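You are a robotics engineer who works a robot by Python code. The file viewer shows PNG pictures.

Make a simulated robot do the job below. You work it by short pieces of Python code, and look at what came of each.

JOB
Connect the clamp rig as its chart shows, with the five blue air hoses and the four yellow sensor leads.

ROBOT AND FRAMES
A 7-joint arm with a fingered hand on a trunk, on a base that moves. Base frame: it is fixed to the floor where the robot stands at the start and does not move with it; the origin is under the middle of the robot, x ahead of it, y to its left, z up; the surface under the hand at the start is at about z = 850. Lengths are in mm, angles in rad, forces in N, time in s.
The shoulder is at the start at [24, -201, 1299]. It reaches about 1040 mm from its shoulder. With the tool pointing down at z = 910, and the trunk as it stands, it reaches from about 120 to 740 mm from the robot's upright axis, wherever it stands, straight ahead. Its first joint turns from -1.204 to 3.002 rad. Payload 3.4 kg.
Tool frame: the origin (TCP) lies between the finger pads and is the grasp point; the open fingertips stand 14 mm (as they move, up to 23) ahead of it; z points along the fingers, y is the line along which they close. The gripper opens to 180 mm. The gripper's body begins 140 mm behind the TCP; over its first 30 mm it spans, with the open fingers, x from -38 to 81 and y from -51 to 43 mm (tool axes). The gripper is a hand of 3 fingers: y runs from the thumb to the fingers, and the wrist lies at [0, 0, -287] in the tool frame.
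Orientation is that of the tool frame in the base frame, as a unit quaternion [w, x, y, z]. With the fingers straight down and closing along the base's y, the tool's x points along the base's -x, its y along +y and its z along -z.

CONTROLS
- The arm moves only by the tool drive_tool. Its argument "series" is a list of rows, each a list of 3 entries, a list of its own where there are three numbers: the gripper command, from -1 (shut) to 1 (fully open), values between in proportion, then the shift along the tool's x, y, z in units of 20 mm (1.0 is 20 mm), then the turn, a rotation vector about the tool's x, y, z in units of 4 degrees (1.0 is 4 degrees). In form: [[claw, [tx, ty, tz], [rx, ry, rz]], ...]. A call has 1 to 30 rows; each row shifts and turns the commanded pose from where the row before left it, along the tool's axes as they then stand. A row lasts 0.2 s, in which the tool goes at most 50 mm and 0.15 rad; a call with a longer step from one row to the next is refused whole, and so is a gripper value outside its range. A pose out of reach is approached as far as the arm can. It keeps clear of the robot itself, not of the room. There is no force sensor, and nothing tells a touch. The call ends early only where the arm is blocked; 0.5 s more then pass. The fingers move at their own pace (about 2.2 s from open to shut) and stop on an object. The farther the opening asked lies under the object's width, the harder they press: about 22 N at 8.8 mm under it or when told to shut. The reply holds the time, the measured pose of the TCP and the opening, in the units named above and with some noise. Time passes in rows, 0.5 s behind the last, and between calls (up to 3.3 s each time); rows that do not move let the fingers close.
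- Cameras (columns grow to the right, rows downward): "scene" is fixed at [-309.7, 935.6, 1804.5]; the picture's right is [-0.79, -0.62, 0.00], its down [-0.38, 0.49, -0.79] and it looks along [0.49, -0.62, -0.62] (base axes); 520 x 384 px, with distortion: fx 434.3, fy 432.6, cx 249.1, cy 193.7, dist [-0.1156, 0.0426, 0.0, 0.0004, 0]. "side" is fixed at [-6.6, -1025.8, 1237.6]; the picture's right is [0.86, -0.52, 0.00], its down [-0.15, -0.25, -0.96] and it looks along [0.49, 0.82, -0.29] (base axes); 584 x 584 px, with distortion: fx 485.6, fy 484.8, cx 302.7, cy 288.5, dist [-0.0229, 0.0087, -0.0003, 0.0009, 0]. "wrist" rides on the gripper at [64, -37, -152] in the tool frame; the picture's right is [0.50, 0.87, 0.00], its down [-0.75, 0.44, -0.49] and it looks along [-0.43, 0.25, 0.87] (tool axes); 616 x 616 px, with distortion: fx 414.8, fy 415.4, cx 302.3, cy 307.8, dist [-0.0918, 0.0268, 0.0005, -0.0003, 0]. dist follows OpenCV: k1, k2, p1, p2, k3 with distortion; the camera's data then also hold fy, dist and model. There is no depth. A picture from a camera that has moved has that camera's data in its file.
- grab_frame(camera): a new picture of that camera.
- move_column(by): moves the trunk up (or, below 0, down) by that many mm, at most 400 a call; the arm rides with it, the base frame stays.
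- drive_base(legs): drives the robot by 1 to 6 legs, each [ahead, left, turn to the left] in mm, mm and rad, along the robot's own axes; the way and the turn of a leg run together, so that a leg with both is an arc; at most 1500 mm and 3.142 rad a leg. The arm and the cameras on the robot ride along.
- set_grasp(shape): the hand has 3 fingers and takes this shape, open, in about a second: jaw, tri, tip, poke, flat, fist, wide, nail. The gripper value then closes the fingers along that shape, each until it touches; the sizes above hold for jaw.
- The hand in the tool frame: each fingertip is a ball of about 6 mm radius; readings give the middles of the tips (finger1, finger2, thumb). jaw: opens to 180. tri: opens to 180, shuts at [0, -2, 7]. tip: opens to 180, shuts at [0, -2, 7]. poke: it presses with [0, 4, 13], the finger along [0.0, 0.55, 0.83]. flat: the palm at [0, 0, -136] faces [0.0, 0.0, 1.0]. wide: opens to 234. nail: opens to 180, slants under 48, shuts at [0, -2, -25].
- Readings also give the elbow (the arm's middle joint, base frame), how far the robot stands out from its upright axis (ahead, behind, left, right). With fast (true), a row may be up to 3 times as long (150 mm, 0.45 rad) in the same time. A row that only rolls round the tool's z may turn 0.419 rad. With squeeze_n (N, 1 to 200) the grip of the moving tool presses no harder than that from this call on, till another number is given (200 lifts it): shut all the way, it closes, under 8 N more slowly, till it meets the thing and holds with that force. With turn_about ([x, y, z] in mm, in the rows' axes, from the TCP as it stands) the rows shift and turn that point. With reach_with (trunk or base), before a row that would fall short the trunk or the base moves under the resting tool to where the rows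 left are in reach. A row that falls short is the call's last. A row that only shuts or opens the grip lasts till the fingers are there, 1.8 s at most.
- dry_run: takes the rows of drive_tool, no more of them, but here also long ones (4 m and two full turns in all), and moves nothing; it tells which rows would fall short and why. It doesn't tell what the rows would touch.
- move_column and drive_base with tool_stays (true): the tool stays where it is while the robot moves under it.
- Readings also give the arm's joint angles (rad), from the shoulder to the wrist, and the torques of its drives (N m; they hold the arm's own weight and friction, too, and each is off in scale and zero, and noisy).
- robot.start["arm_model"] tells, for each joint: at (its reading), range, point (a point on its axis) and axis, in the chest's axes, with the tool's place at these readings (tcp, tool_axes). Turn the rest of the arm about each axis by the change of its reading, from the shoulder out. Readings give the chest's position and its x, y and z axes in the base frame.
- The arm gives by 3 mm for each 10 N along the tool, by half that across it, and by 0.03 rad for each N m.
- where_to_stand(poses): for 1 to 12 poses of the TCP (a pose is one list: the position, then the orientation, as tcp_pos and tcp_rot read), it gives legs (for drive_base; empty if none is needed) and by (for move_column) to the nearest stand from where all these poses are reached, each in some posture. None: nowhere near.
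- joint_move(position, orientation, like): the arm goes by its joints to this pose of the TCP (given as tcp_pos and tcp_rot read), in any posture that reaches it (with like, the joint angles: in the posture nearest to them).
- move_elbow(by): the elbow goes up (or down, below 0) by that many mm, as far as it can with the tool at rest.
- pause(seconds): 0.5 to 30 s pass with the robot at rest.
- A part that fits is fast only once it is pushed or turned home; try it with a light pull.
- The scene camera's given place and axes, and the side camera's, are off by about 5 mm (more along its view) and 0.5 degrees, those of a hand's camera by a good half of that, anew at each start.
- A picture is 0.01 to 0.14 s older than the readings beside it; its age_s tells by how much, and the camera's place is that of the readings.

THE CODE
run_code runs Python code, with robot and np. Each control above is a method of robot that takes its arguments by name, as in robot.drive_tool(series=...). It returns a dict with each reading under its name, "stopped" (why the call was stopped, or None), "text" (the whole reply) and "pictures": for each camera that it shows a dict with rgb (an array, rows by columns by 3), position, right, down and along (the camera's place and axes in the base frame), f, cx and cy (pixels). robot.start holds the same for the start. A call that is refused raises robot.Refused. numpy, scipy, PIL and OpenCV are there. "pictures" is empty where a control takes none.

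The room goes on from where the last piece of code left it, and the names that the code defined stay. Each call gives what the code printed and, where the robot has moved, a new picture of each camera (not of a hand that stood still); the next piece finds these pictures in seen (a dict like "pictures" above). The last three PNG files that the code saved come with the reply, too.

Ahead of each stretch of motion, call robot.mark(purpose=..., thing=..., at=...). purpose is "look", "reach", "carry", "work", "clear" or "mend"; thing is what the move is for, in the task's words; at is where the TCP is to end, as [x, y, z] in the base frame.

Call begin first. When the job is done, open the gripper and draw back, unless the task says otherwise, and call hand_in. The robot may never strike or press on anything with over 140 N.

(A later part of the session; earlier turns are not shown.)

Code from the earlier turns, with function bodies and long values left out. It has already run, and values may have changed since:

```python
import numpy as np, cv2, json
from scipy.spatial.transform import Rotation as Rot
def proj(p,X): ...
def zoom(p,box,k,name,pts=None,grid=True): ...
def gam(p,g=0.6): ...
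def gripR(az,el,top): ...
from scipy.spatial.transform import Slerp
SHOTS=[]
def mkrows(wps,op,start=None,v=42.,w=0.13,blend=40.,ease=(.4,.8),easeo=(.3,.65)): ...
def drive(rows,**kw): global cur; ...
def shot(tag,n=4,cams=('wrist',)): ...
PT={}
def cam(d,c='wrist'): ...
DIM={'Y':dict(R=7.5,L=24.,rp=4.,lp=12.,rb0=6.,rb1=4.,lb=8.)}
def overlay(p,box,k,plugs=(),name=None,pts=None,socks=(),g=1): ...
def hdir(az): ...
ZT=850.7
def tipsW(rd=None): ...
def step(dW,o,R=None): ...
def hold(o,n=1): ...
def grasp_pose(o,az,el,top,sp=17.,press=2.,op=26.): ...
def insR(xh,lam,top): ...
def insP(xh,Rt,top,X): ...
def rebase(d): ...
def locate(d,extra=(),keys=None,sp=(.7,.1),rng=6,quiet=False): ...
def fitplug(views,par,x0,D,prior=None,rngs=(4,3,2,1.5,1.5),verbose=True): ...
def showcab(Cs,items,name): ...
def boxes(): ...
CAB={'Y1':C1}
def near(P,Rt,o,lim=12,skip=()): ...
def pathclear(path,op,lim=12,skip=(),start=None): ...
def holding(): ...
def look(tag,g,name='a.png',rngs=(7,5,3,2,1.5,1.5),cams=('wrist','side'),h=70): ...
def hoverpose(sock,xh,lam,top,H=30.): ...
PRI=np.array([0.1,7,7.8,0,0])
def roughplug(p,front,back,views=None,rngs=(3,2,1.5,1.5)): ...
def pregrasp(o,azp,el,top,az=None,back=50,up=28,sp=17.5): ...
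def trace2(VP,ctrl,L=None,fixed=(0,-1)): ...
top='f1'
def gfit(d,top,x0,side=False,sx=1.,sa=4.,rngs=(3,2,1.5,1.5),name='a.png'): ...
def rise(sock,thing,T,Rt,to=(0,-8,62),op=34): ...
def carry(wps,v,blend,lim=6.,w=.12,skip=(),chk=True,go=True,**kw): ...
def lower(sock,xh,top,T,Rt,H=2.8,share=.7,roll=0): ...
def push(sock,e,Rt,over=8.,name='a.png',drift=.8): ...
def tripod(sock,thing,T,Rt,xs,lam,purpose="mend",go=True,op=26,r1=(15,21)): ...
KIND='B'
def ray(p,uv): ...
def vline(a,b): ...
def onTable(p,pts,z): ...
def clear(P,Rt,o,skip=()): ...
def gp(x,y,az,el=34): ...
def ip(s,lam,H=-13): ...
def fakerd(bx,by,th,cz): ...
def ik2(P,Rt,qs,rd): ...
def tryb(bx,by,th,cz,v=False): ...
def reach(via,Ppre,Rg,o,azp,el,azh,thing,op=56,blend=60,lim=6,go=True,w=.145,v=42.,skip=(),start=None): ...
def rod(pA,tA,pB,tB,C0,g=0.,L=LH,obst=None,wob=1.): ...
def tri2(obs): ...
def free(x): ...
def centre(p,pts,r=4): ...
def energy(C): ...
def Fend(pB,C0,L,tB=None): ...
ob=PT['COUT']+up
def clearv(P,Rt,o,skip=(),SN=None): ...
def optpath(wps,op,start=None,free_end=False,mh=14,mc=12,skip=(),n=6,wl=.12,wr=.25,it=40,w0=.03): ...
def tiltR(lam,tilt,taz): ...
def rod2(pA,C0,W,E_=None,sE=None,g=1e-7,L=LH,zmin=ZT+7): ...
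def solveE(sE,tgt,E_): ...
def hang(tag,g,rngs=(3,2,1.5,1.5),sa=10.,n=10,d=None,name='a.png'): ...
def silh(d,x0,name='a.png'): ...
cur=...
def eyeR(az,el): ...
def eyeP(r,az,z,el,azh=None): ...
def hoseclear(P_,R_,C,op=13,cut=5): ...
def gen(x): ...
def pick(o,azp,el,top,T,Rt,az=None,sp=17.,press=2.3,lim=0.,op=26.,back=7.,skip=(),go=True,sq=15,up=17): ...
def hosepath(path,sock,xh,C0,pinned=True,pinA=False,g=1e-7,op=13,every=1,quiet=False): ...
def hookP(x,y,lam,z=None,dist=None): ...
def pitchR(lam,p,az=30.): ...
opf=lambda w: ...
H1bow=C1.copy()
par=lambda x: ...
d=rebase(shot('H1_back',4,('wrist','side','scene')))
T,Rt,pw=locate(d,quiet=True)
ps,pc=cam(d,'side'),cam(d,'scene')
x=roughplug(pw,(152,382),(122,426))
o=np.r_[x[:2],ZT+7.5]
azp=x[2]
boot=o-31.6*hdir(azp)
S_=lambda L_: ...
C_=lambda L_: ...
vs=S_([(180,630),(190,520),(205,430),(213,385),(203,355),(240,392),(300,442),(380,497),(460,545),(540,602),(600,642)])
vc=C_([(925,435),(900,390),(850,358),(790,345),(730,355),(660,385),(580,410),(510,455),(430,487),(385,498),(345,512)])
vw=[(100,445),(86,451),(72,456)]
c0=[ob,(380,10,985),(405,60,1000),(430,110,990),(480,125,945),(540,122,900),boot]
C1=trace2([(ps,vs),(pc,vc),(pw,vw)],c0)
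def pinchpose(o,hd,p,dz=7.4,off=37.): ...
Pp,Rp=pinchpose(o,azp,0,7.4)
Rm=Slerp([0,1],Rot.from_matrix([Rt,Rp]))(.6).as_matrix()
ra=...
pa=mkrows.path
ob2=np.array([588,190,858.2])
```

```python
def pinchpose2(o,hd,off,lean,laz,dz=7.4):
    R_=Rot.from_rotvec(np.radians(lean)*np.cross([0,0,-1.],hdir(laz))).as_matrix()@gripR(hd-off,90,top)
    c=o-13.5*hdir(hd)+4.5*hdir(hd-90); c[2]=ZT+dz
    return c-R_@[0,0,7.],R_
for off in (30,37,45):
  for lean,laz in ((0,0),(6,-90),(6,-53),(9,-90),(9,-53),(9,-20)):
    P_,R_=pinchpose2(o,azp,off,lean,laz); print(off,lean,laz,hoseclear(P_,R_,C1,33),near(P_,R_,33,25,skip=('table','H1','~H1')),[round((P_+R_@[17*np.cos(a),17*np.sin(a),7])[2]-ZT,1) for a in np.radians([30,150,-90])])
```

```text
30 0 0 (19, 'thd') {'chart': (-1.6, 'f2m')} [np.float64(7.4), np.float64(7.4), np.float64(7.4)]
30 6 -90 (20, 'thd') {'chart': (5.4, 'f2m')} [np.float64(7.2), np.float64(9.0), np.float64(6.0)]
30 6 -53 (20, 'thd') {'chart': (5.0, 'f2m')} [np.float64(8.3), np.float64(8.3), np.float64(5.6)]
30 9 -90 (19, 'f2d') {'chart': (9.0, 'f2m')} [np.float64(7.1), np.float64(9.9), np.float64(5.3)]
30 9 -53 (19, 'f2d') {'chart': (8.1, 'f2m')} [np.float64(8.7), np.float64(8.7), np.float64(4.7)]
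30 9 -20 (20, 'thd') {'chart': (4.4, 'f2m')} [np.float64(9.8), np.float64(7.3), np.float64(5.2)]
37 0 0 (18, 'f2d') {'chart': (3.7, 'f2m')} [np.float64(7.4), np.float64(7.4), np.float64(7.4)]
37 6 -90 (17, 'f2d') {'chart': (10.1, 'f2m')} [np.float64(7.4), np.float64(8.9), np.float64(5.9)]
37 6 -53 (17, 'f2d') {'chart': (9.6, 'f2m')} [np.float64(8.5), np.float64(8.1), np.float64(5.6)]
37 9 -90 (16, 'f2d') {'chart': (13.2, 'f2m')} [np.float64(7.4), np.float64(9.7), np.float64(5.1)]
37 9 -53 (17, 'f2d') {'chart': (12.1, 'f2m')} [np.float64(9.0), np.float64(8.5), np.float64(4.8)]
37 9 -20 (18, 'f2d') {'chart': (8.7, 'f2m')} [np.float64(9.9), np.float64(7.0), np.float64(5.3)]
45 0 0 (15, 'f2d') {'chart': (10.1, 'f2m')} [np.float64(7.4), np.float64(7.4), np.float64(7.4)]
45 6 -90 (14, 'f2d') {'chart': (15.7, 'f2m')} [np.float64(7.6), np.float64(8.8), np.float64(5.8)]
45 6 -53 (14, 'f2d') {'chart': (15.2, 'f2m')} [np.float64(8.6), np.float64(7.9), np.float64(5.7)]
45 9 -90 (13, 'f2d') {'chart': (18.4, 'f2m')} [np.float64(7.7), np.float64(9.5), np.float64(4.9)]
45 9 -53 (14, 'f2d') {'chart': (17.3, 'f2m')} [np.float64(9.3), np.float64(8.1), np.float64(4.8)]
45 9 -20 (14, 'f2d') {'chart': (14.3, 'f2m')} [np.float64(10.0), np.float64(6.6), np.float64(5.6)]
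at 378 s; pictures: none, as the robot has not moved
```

```python
Pp,Rp=pinchpose2(o,azp,42,6,-90,7.9)
Rm=Slerp([0,1],Rot.from_matrix([Rt,Rp]))(.6).as_matrix()
ra=mkrows([((635,162,935),Rm),(Pp+[2,5,35],Rp),(Pp,Rp)],36,start=(T,Rt),v=[25,25,10],w=.14,blend=15,ease=(.4,.8),easeo=(.35,.7)); pa=mkrows.path
cl=pathclear(pa,36,25,skip=('table','H1','~H1')); print(len(ra),min(hoseclear(P_,R_,C1,36) for P_,R_ in pa),cl); dr=robot.dry_run(series=ra)['text']; print(dr)
if 'every row' in dr and all(v[0]>9 for v in cl.values()):
    robot.mark(purpose="mend",thing="pinch the blue hose's loose plug to lay it in the open",at=Pp.tolist())
    r=drive(ra+[step([0,0,0],26,Rp),step([0,0,0],26,Rp)]+hold(6,2),squeeze_n=8)
    d=rebase(shot('H1_pinch3',4,('wrist','side'))); T,Rt,pw=locate(d,quiet=True); print(tipsW()[:,2]-ZT, T-Pp)
    x=fitplug([pw],par,[o[0],o[1],ZT+8,azp,0],DIM[KIND],prior=lambda y:np.array([(y[2]-ZT-8.3)/1.5,y[4]/4]),rngs=(8,6,4,3,2,1.5,1.5))
    o,t=par(x); overlay(pw,(240,185,350,305),7,[(o,t,DIM[KIND])],'a.png',g=.7); om,tm=Rt.T@(o-T),Rt.T@t; print(om,tm)
```

```text
14 (13, 'f2d') {'chart': (11.3, 'f2p', 0)}
every row is in reach
fingertips at the last pose, as now bent (base frame): [[634.0, 122.0, 859.0], [597.0, 103.0, 860.0], [599.0, 147.0, 856.0]]
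t 383.3 stopped None tcp [611.5, 125.7, 866.1] [0.052, 0.975, 0.218, -0.01] open 19.3 tips [[8.1, 5.4, 5.4], [-8.4, 6.2, 5.1], [-0.4, -17.1, 7.8]]
   q [1.656, 0.442, -2.135, 0.703, -1.216, 1.312, -1.539] tq [28.03, 0.05, 5.89, -2.37, 0.64, -0.11, 0.1] elbow [311.7, -18.9, 1251.6] chest [-138.1, 206.0, 1250.6]
[10.31 11.39  6.09] [ 1.28 -0.23  0.91]
fit [617.39 135.79 858.96  38.94  -0.36] n [31] med 0.03 sd [0.42 0.57 1.3  0.95 3.25]
[10.48 -7.64  6.34] [ 0.97 -0.23 -0.06]
at 383 s; pictures: scene, wrist, side, a.png
```

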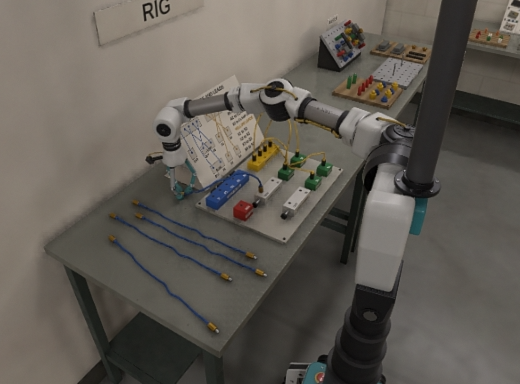

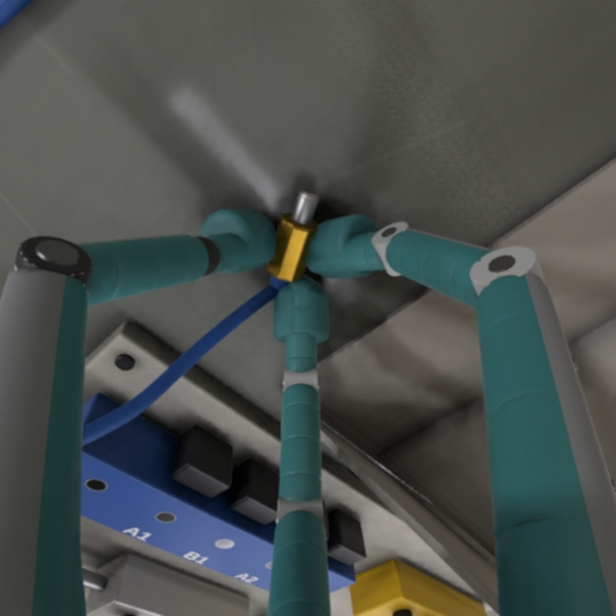

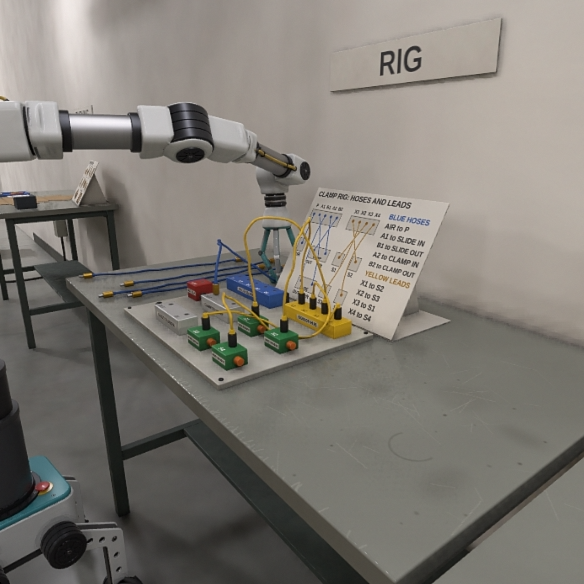

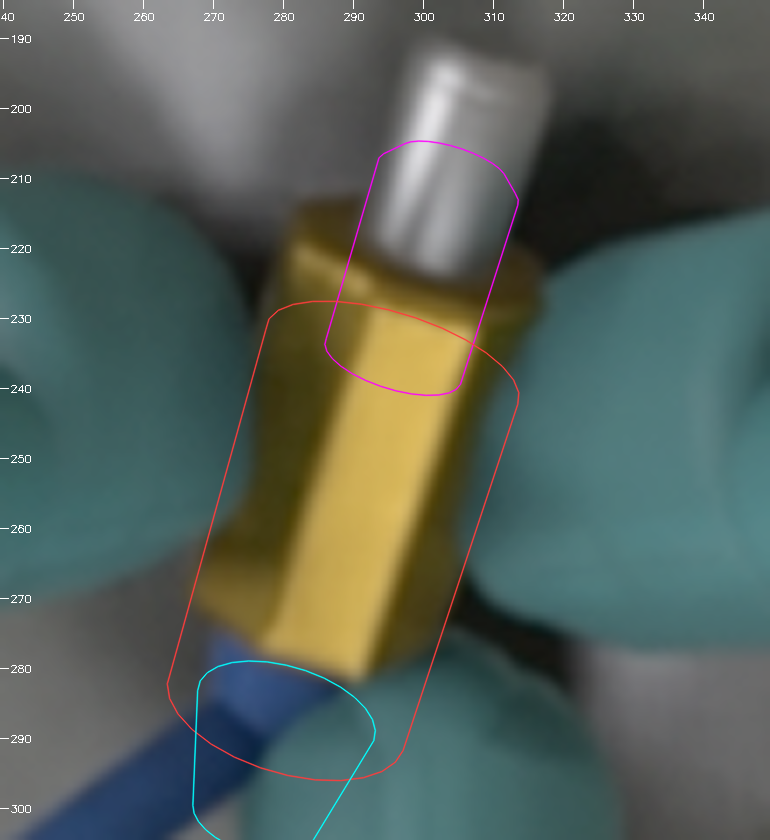

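```python
x=fitplug([pw],par,[*(o+4.3*t),39,6],DIM[KIND],prior=lambda y:np.array([(y[2]-ZT-9)/1.5,(y[4]-5)/6]),rngs=(4,3,2,1.5,1.5))
o,t=par(x); overlay(pw,(240,185,350,305),7,[(o,t,DIM[KIND])],'b.png',g=.7); om,tm=Rt.T@(o-T),Rt.T@t; print(om,tm)
hd1=12.; o1=ob2+31.6*hdir(hd1)
R1=Rot.from_euler('z',hd1-x[3],degrees=True).as_matrix()@Rt; P1=np.r_[(o1-R1@om)[:2],T[2]-.5]
rb=mkrows([(T+[0,8,3],Rt),(P1+[0,-8,3],R1),(P1,R1)],6,start=(T,Rt),v=[8,18,6],w=.1,blend=8,ease=(.5,),easeo=(.4,.7))
dr=robot.dry_run(series=rb)['text']; cl=pathclear(mkrows.path,22,20,skip=('table','H1','~H1')); print(dr,cl,P1)
```

```text
fit [623.02 140.26 859.45  38.22  -0.22] n [79] med 0.15 sd [0.25 0.34 0.9  0.58 2.11]
[17.45 -9.21  5.39] [ 0.97 -0.22 -0.06]
every row is in reach
fingertips at the last pose, as now bent (base frame): [[608.0, 182.0, 859.0], [591.0, 181.0, 860.0], [600.0, 204.0, 856.0]] {'chart': (17.4, 'f2m', 0)} [601.59 188.26 865.97]
at 383 s; pictures: scene, wrist, side, b.png
```

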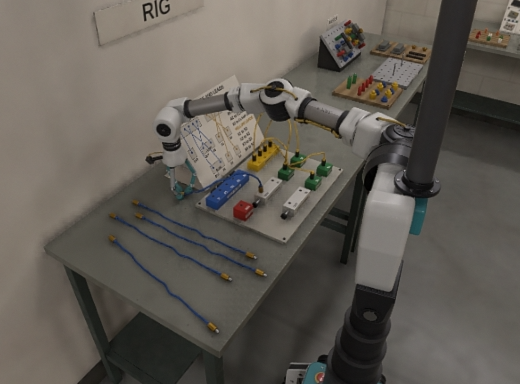

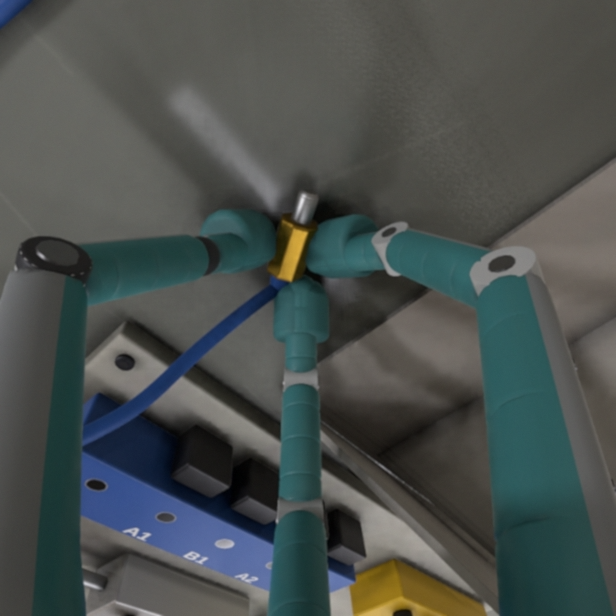

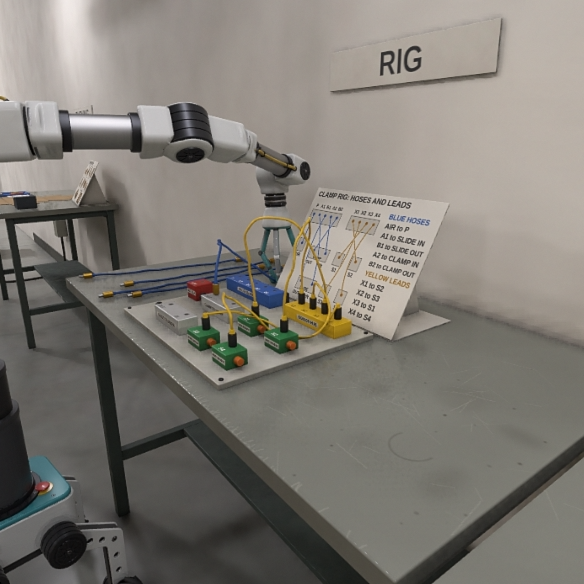

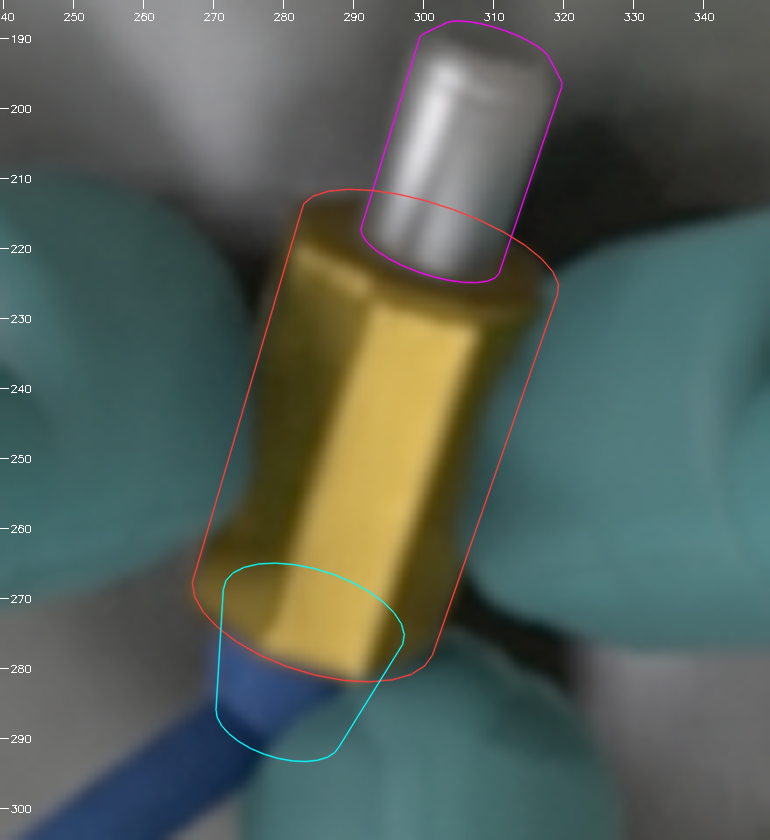

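```python
robot.mark(purpose="mend",thing="lay the blue hose's loose plug in the open, in line with its hose",at=P1.tolist())
r=drive(rb+[step([0,0,0],6,R1)])
el=47; o=np.r_[o1[:2],ZT+7.5]; azp=hd1
Ppre,Rg,Pg=pregrasp(o,azp,el,top,back=40,up=22)
r0=[step([0,0,0],27,R1),step([0,0,1.],36,R1)]
Rm=Slerp([0,1],Rot.from_matrix([R1,Rg]))(.15).as_matrix()
rows=mkrows([(P1+[0,0,26],Rm),(Ppre,Rg)],36,start=(P1+[0,0,1],R1),v=[12,30],w=.14,blend=15,ease=(.35,.7))
cl=pathclear(mkrows.path,36,20,skip=('table','H1','~H1')); print(len(rows),min(hoseclear(P_,R_,H1bow,36) for P_,R_ in mkrows.path),cl); dr=robot.dry_run(series=r0+rows)['text']; print(dr)
if 'every row' in dr and cur['opening']>15:
    robot.mark(purpose="reach",thing="free plug of the blue hose in CLAMP OUT",at=Pg.tolist())
    r=drive(r0+rows+hold(36,1))
    d,T,Rt,o,azp=look('H1_pre4',[o[0],o[1],azp],rngs=(9,7,5,3,2,1.5,1.5),cams=('wrist','side','scene')); print(o,azp,'r',np.linalg.norm((o-31.6*hdir(azp)-ob)[:2]))
```

```text
t 385.8 stopped None tcp [601.4, 189.4, 865.5] [0.05, 0.998, -0.008, -0.024] open 17.8 tips [[4.7, 6.3, 6.4], [-8.0, 6.1, 6.2], [-0.4, -17.1, 7.8]]
   q [1.611, 0.291, -2.121, 0.538, -1.159, 1.391, -1.096] tq [26.76, 0.31, 4.89, -2.85, 0.47, -0.14, 0.06] elbow [316.5, 39.3, 1236.5] chest [-137.5, 206.4, 1252.4]
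11 (9, 'f2d') {}
every row is in reach
fingertips at the last pose, as now bent (base frame): [[584.0, 186.0, 917.0], [578.0, 178.0, 910.0], [570.0, 201.0, 906.0]]
t 389.6 stopped None tcp [574.3, 188.6, 916.1] [0.057, 0.869, 0.334, 0.361] open 37.3 tips [[21.1, 12.1, 6.8], [-20.9, 11.5, 6.9], [-0.1, -23.8, 7.0]]
   q [1.881, 0.735, -2.185, 1.752, -2.279, 0.85, -0.625] tq [21.04, -0.99, 9.09, 0.05, -0.08, -0.11, 0.12] elbow [278.2, -132.8, 1324.5] chest [-139.3, 204.6, 1256.8]
fit [618.14 195.17  10.43] n [100] med 0.19 sd [0.17 0.18 0.62]
[618.14 195.17 858.22] 10.433480359069597 r 298.0245121149055
at 390 s; pictures: scene, wrist, side, a.png
```

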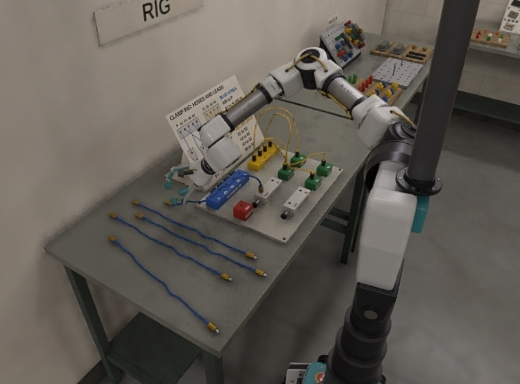

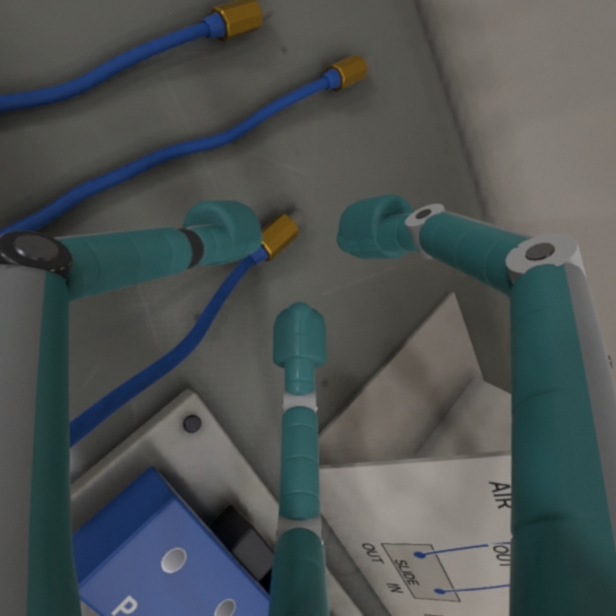

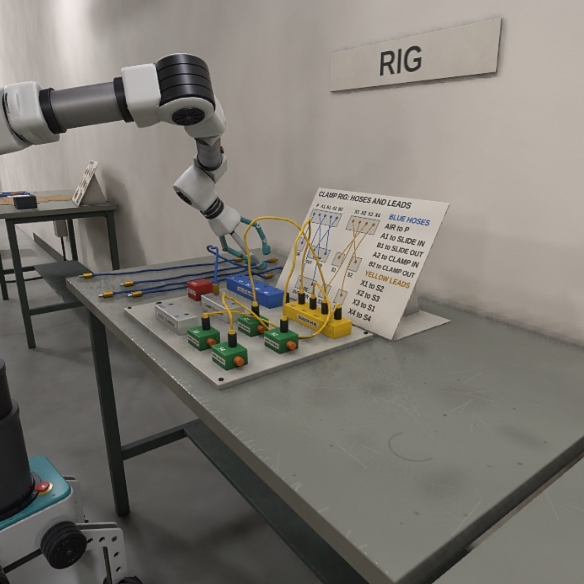

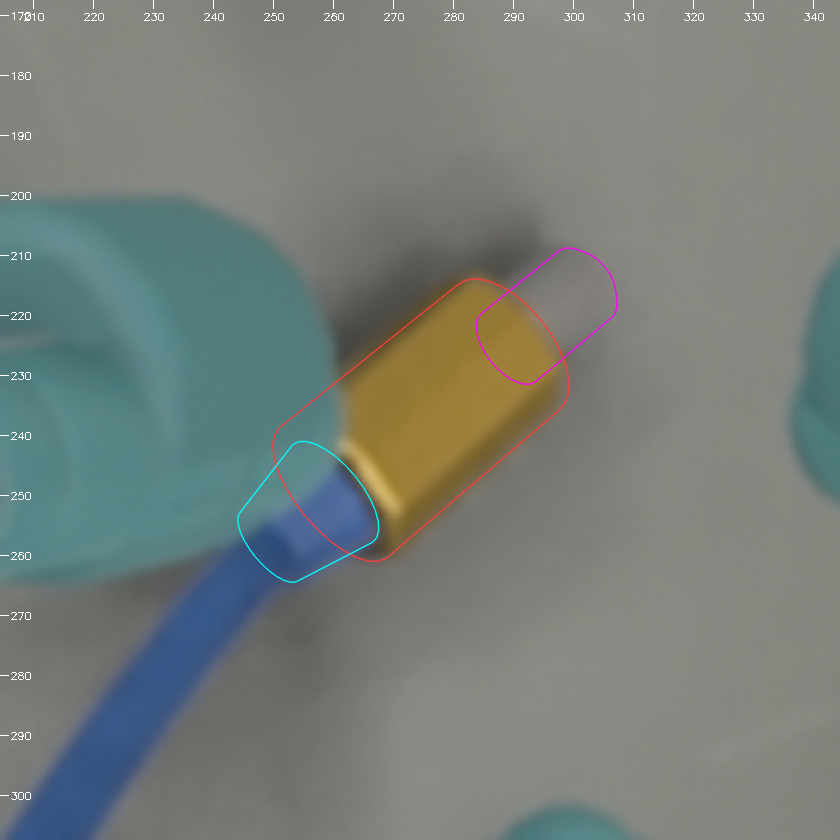

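```python
T,Rt,pw=locate(d,quiet=True); ps,pc=cam(d,'side'),cam(d,'scene'); boot=o-31.6*hdir(azp)
vw=[(240,272),(222,295),(205,322),(188,347),(160,368),(120,395),(80,425)]
C1=H1bow+np.linspace(0,1,120)[:,None]*(boot-H1bow[-1])
zoom(gam(ps,.7),(190,220,300,300),9,'z_side.png',pts=proj(ps,C1[::6])); zoom(gam(pc,.7),(155,160,270,220),9,'z_scene.png',pts=proj(pc,C1[::6]))
zoom(gam(pw,.7),(0,200,320,500),3,'a.png',pts=proj(pw,C1[80::3]));
for el_ in (40,42,44,46):
    Pg,Rg=grasp_pose(o,azp,el_,top,sp=17,press=2.5); print(el_,hoseclear(Pg,Rg,C1,26),near(Pg,Rg,26,20,skip=('table','H1','~H1')))
```

```text
40 (-5, 'palm') {'man': (10.1, 'f2p'), 'plate': (16.9, 'f2m'), '~H2': (19.9, 'thm')}
42 (0, 'palm') {'man': (13.3, 'f2p'), 'plate': (19.4, 'f2m')}
44 (6, 'palm') {'man': (16.7, 'f2p')}
46 (11, 'palm') {}
at 390 s; pictures: z_side.png, z_scene.png, a.png
```

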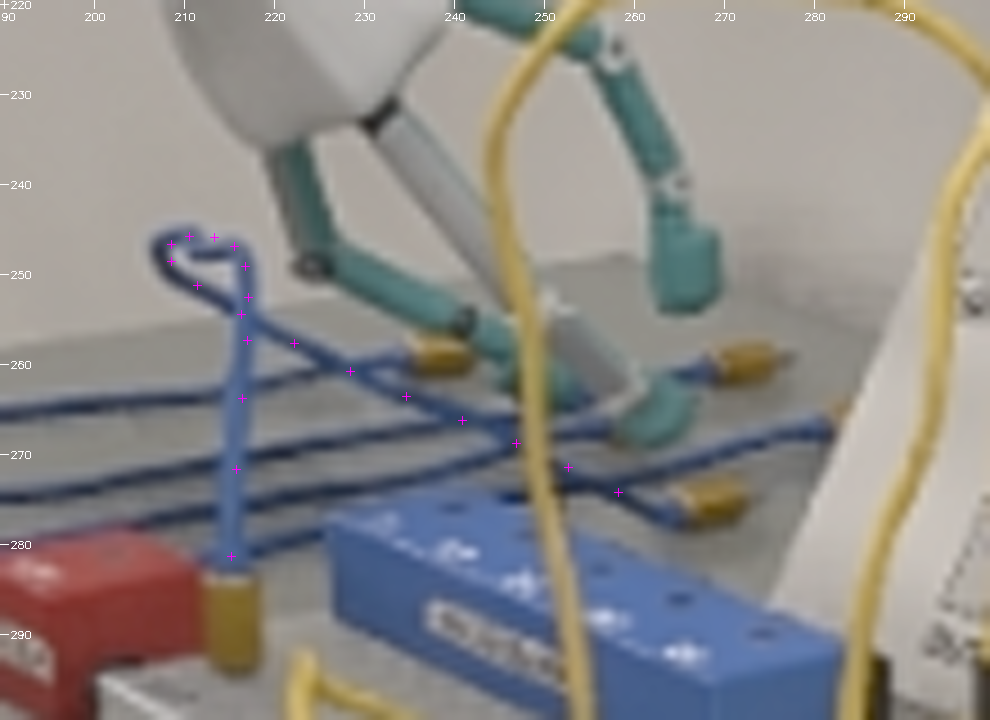

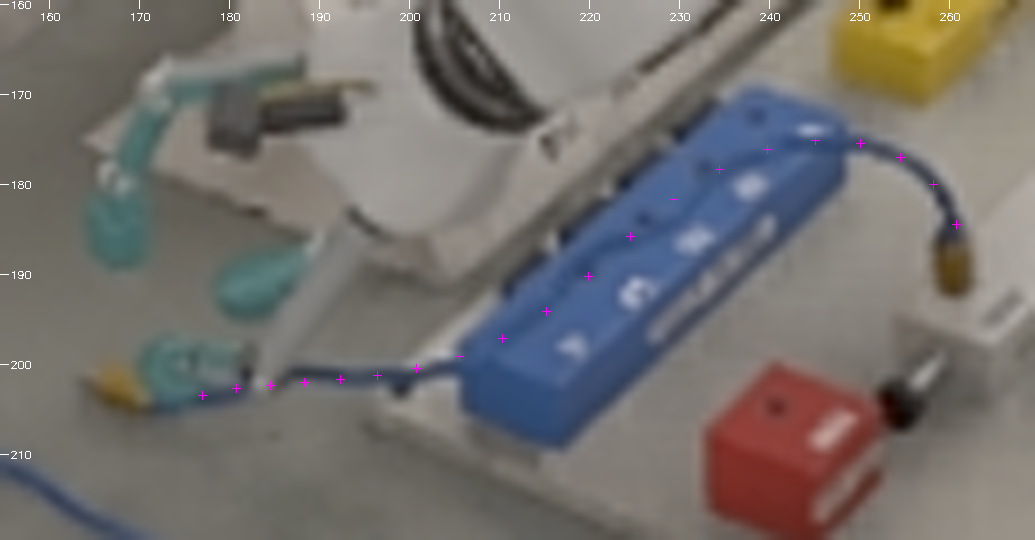

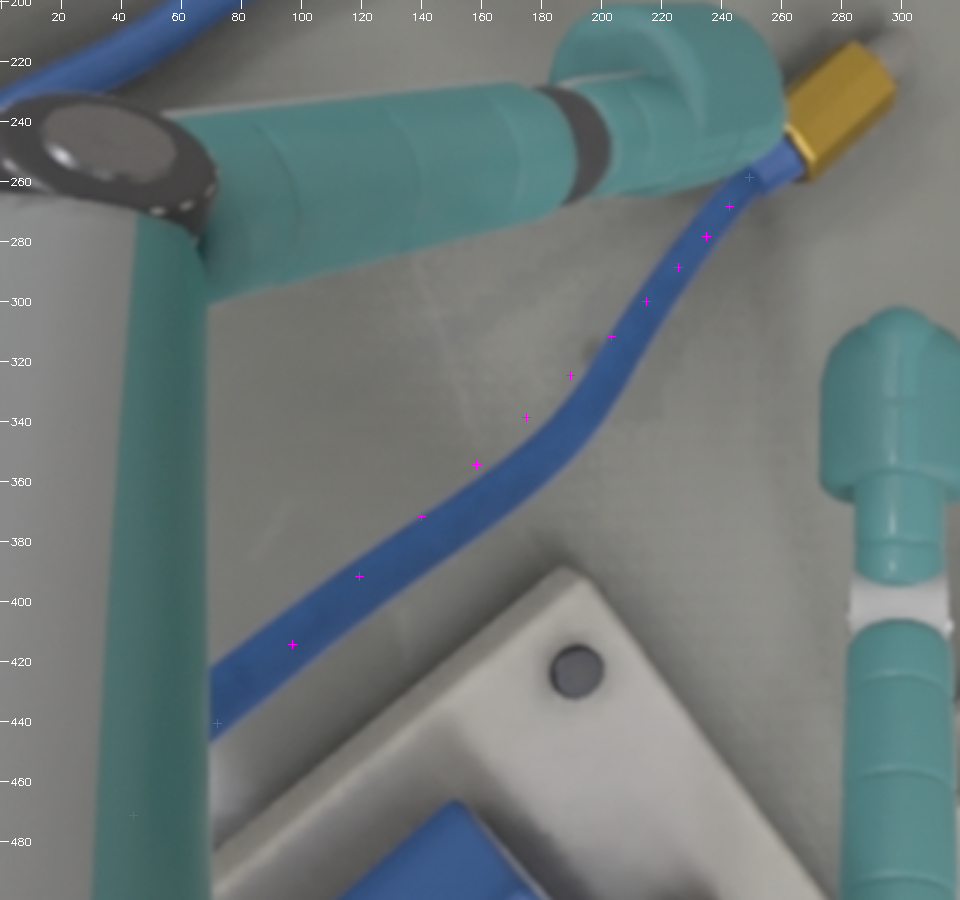

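```python
CAB.pop('H1',None); el=38
print(PRI)
pick(o,azp,el,top,T,Rt,az=12.5,sp=17,press=3.4,go=False)
```

```text
[0.1 7.  7.8 0.  0. ]
grasp [600.5  191.88 865.1 ] {'man': (7.6, 'f2p', 5), 'plate': (14.5, 'f2m', 5)}
NOT RUN every row is in reach
fingertips at the last pose, as now bent (base frame): [[621.0, 196.0, 879.0], [603.0, 171.0, 851.0], [594.0, 212.0, 851.0]]
at 390 s; pictures: scene, wrist, side
```

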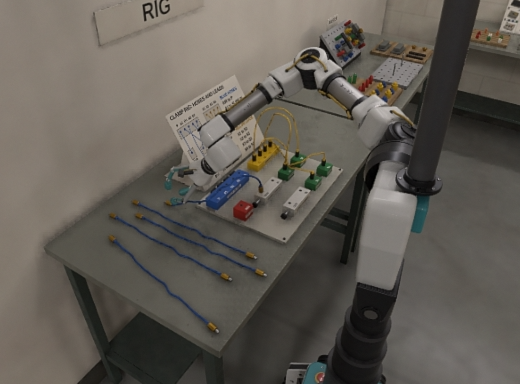

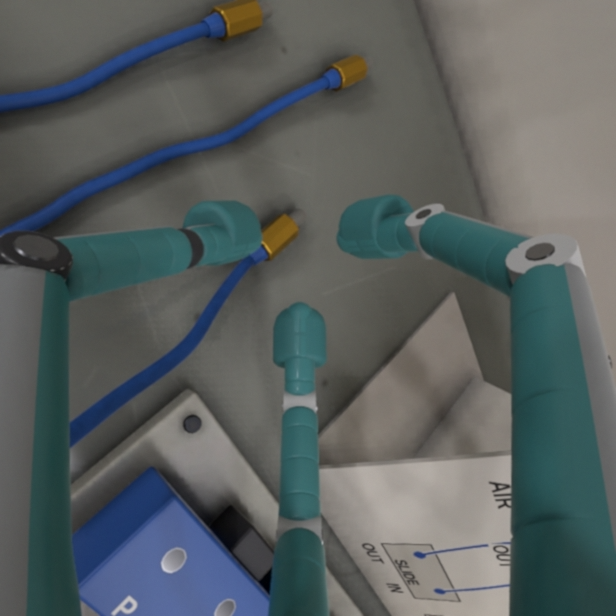

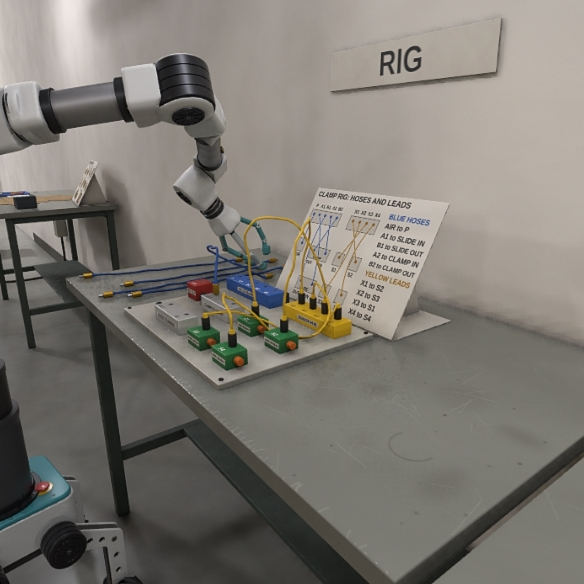

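```python
az=12.5; sp=17.; oo=o-sp*hdir(azp)+sp*hdir(az); Pg,Rg=grasp_pose(oo,az,el,top,sp=sp,press=3.0)
rows=mkrows([(Pg+[0,0,17]-6*hdir(az),Rg),(Pg,Rg)],lambda w:np.interp(w,[0,.2],[30,26]),start=(T,Rt),v=[18,8],blend=10,ease=(.5,),easeo=(.35,.7))
ref=dict(cur); robot.mark(purpose="reach",thing="free plug of the blue hose in CLAMP OUT",at=Pg.tolist())
r=drive(rows,squeeze_n=15)
d=rebase(shot('H1_down4',4,('wrist','side'))); T,Rt,pw=locate(d,quiet=True); print('tips z',tipsW()[:,2]-ZT,T-Pg)
xh=gfit(d,top,[0,8,7.5,el,0],side=False,sx=3,rngs=(5,3,2,1.5,1.5))
```

```text
t 391.4 stopped None tcp [600.9, 192.9, 868.8] [0.063, 0.837, 0.325, 0.436] open 26.3 tips [[17.2, 10.8, 7.4], [-15.8, 9.8, 7.3], [-0.4, -17.6, 6.9]]
   q [1.689, 0.719, -2.122, 1.728, -2.681, 0.869, -0.386] tq [17.85, 0.75, 6.56, 0.03, 0.18, -0.06, 0.02] elbow [288.0, -123.8, 1266.4] chest [-141.2, 205.4, 1257.1]
tips z [30.43  7.44  7.55] [-0.46  0.95  4.14]
fit [-0.46  6.82  5.83 34.63  1.7 ] n [152] med 0.29 sd [0.29 0.19 0.81 0.64 0.43]
   s -0.3 side -1.1 up 21.4 dist 21.4
   s -16.4 side -16.8 up -2.7 dist 17.0
   s -17.9 side 14.6 up -2.3 dist 14.8
tip [ 0.4  -9.65 29.68]
at 391 s; pictures: scene, wrist, side, a.png
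```

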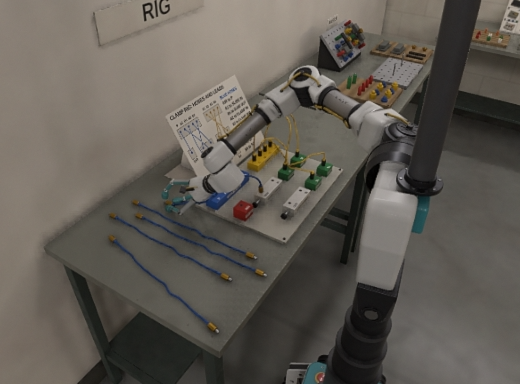

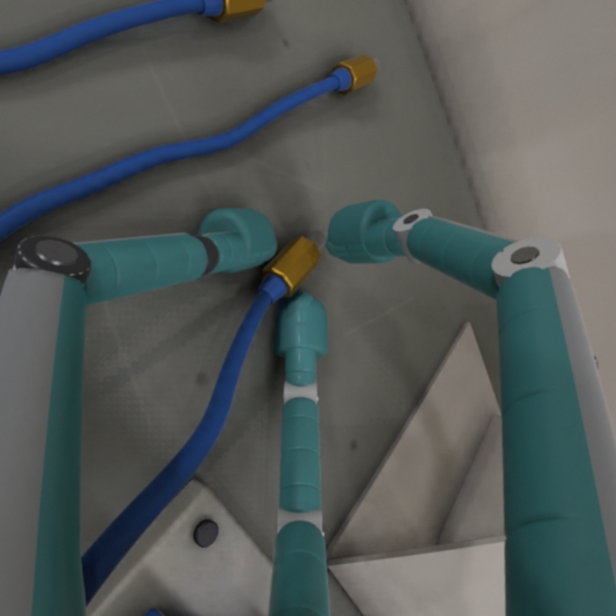

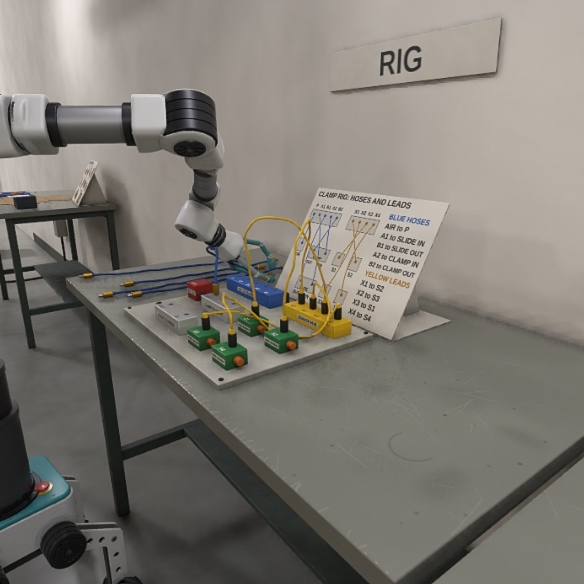

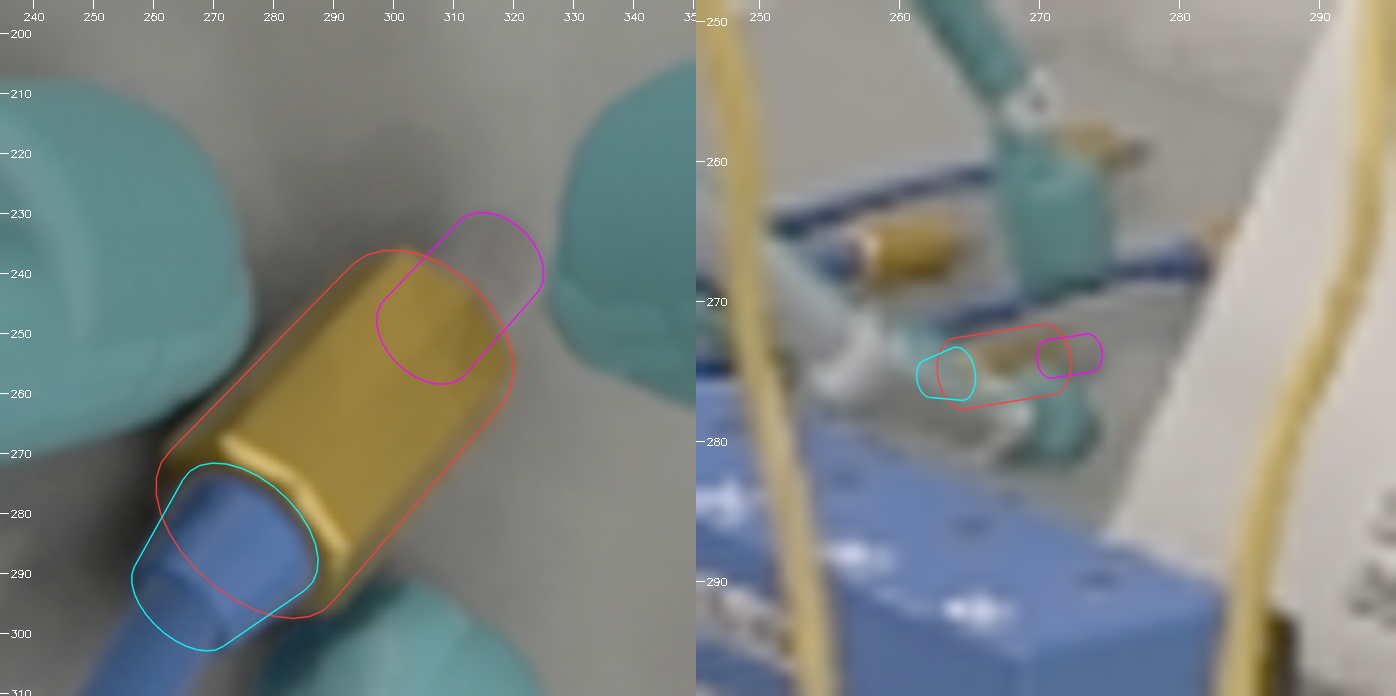

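```python
r=drive([step([0,0,0],21,Rg),step([0,0,0],21,Rg)]+hold(6,2),squeeze_n=15)
d=rebase(shot('H1_grip4',4,('wrist','side'))); T,Rt,pw=locate(d,quiet=True); print('tips z',tipsW()[:,2]-ZT,T-Pg,holding())
xh=gfit(d,top,[0,7,7.5,35,0],side=False,rngs=(5,3,2,1.5,1.5))
for s in SHOTS:
    if any(k in s['tag'] for k in ('grip','held','pick')): 
        f=np.array(s['rd']['fingertips']); print(s['tag'],s['rd']['opening'],np.linalg.norm(f[1]-f[2]).round(1),f.round(1).tolist())
```

```text
t 392.9 stopped None tcp [599.9, 192.4, 866.8] [0.066, 0.837, 0.325, 0.434] open 18.7 tips [[6.5, 4.2, 3.8], [-10.0, 7.7, 6.2], [-0.6, -12.1, 5.5]]
   q [1.688, 0.717, -2.124, 1.726, -2.684, 0.871, -0.384] tq [18.65, -0.07, 7.25, 1.52, 0.31, -0.12, 0.12] elbow [285.4, -122.6, 1268.5] chest [-140.3, 205.8, 1256.3]
tips z [19.93  8.52  7.62] [-0.61  0.42  1.36] 21.92920427192925
fit [-0.19  5.92  6.76 32.73 -1.53] n [65] med 0.38 sd [0.32 0.29 0.89 1.41 0.59]
   s -12.1 side -0.9 up 13.1 dist 13.1
   s -17.2 side -11.9 up 1.0 dist 11.9
   s -18.1 side 10.0 up 0.3 dist 10.0
tip [-0.96 -9.75 31.15]
S3_regrip 15.2 24.7 [[4.8, 2.1, 5.8], [-10.9, 9.6, 7.1], [0.3, -12.4, 6.1]]
H1f_grip 20.3 21.6 [[3.9, 2.3, 3.5], [-9.8, 6.1, 5.1], [-0.4, -13.3, 4.6]]
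H1f_grip2 16.9 22.5 [[5.0, 2.5, 4.0], [-10.4, 7.2, 5.8], [-0.6, -13.0, 5.8]]
H1_grip4 18.7 21.9 [[6.5, 4.2, 3.8], [-10.0, 7.7, 6.2], [-0.6, -12.1, 5.5]]
at 393 s; pictures: scene, wrist, side, a.png
```

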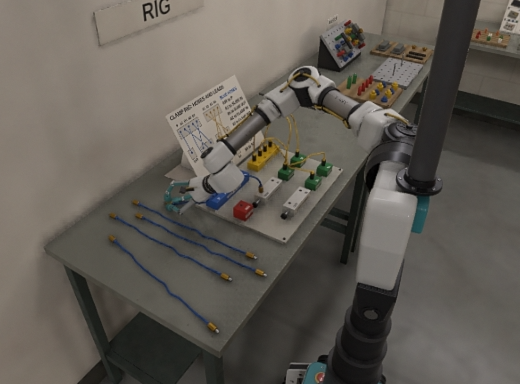

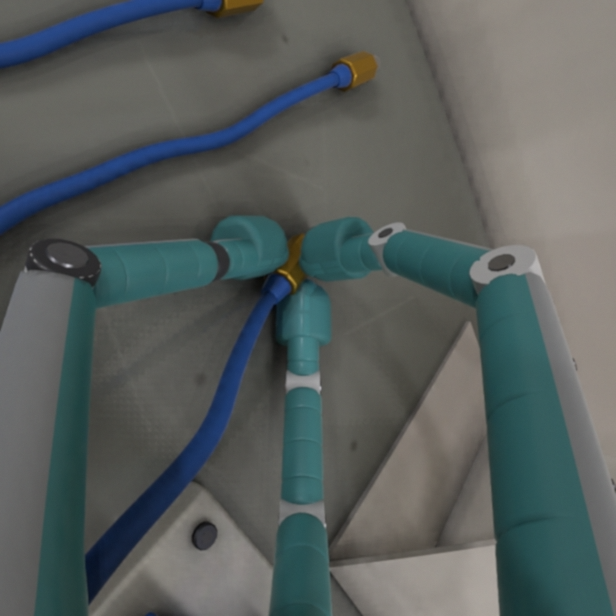

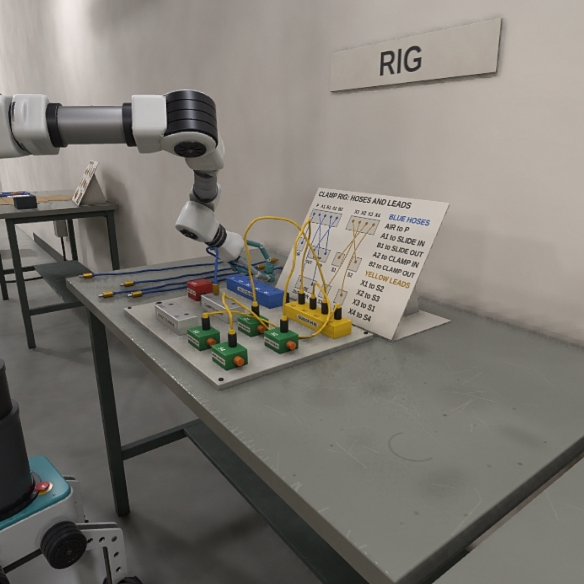

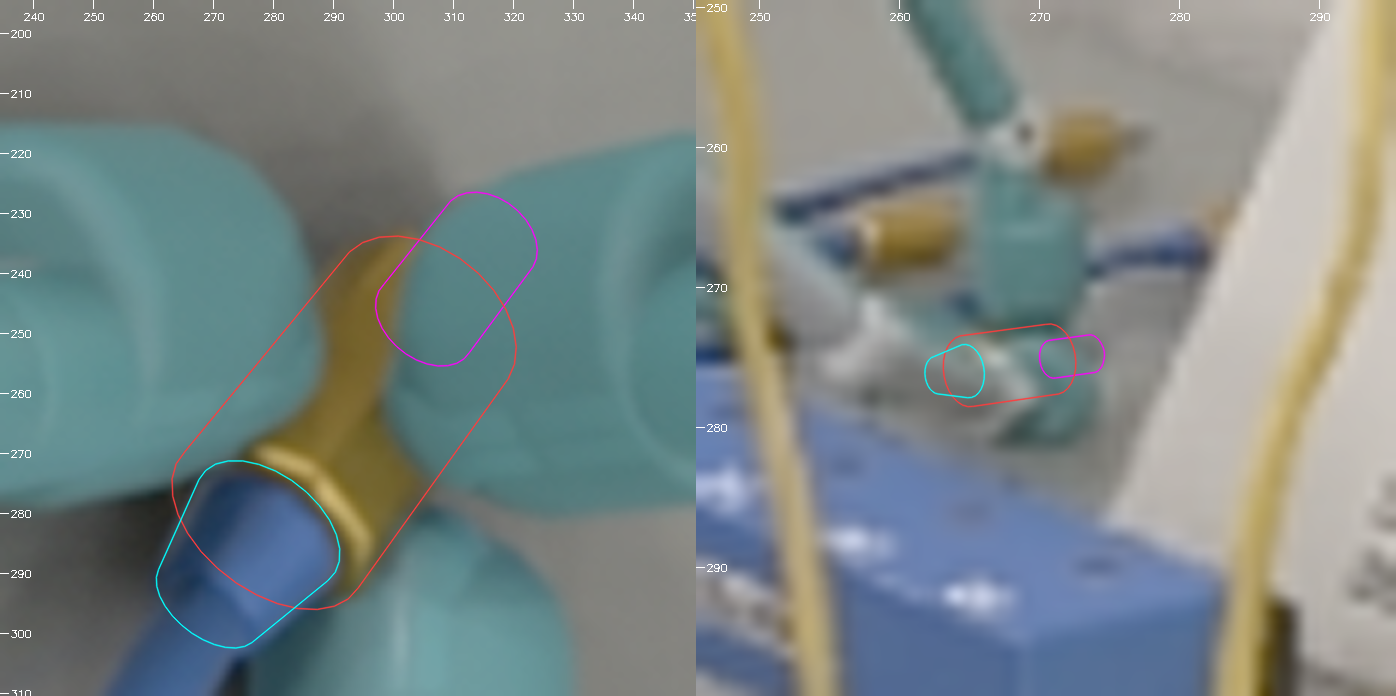

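```python
xh=np.array([-0.1,6.0,7.0,33,-1.]); 
for lam in (-60,-45,-30,-20,-10,0,10,20,30,45):
    Ri=insR(xh,lam,top); Pd=insP(xh,Ri,top,PT['B2']-[0,0,14]); print(lam,near(Pd,Ri,28,22,skip=('man',)))
```

```text
-60 {'~Y3': (7.9, 'palm'), 'hub': (21.0, 'f1m')}
-45 {'chart': (5.5, 'cam')}
-30 {'chart': (-3.3, 'cam')}
-20 {'chart': (-4.3, 'cam')}
-10 {'chart': (-1.2, 'cam')}
0 {'chart': (5.8, 'cam')}
10 {'chart': (9.6, 'f1p')}
20 {'chart': (11.8, 'f1p')}
30 {'chart': (16.6, 'f1p')}
45 {}
at 393 s; pictures: none, as the robot has not moved
```

```python
OP=6; lam=-53
Ph,Ri=hoverpose('B2',xh,lam,top,H=26); print(Ph)
wps=[(T+[7,0,28],gripR(12,52,top)),((598,176,930),gripR(4,76,top)),((552,140,965),gripR(-15,98,top)),((500,45,985),gripR(-42,112,top)),(Ph+[-2,8,22],Ri),(Ph,Ri)]
rows=mkrows(wps,OP,start=(T,Rt),v=[18,30,36,36,30,14],w=.12,blend=[12,25,35,35,12],ease=(.25,.55,.8)); path=mkrows.path; print(len(rows))
print(robot.dry_run(series=rows+[step([0,0,-42],OP,Ri)])['text'])
Cs=hosepath(path,'COUT',xh,C1,g=3e-7)
```

```text
at depth {'man': (-5.7, 'f1d'), 'chart': (13.7, 'cam')}
[502.71 -60.22 954.39]
22
every row is in reach
fingertips at the last pose, as now bent (base frame): [[507.0, -65.0, 904.0], [491.0, -63.0, 909.0], [508.0, -49.0, 910.0]]
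0 [601. 192. 870.] el 43 hand 8 palm top [ 442.   56. 1026.] chart 99 {} {'man': (14.2, 'f2p')}
1 [603. 192. 877.] el 47 hand 6 palm top [ 443.   57. 1029.] chart 100 {} {}
2 [605. 192. 888.] el 52 hand 1 palm top [ 446.   59. 1034.] chart 101 {} {}
3 [605. 190. 899.] el 59 hand -6 f2p top [ 449.   60. 1041.] chart 102 {} {}
4 [603. 186. 909.] el 65 hand -10 f2p top [ 450.   61. 1048.] chart 102 {} {}
5 [601. 182. 918.] el 71 hand -3 f2p top [ 454.   64. 1055.] chart 102 {} {}
6 [596. 176. 927.] el 76 hand 1 f2p top [ 455.   65. 1062.] chart 103 {} {}
7 [589. 170. 936.] el 81 hand 5 f2p top [ 455.   64. 1071.] chart 103 {} {}
8 [580. 162. 944.] el 85 hand 6 f2p top [ 453.   63. 1080.] chart 102 {} {}
9 [569. 153. 952.] el 89 hand 8 f2p top [ 448.   60. 1088.] chart 101 {} {}
10 [558. 143. 959.] el 92 hand 10 f2p top [ 446.   57. 1097.] chart 100 {} {}
11 [547. 129. 966.] el 94 hand 12 f2p top [ 443.   53. 1105.] chart 100 {} {}
12 [536. 111. 971.] el 96 hand 14 f2d top [ 438.   45. 1113.] chart 100 {} {}
13 [525.  90. 976.] el 97 hand 15 f2d top [ 433.   36. 1120.] chart 103 {} {}
14 [513.  69. 980.] el 98 hand 16 f2d top [ 427.   27. 1126.] chart 110 {} {}
15 [504.  44. 983.] el 100 hand 16 thd top [ 420.   15. 1131.] chart 120 {} {}
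16 [500.  15. 982.] el 105 hand 9 thd top [ 366.  114. 1058.] chart 125 {} {}
17 [500. -14. 980.] el 110 hand 6 thd top [ 390.  111. 1056.] chart 125 {} {}
18 [501. -42. 977.] el 116 hand 5 thd top [ 419.  101. 1057.] chart 118 {} {}
19 [502. -56. 966.] el 118 hand 4 thd top [ 430.   91. 1055.] chart 108 {} {}
20 [502. -59. 958.] el 119 hand 4 thd top [ 433.   87. 1053.] chart 103 {} {}
21 [503. -60. 954.] el 119 hand 3 thd top [ 432.   84. 1052.] chart 100 {} {}
at 393 s; pictures: scene, wrist, side
```

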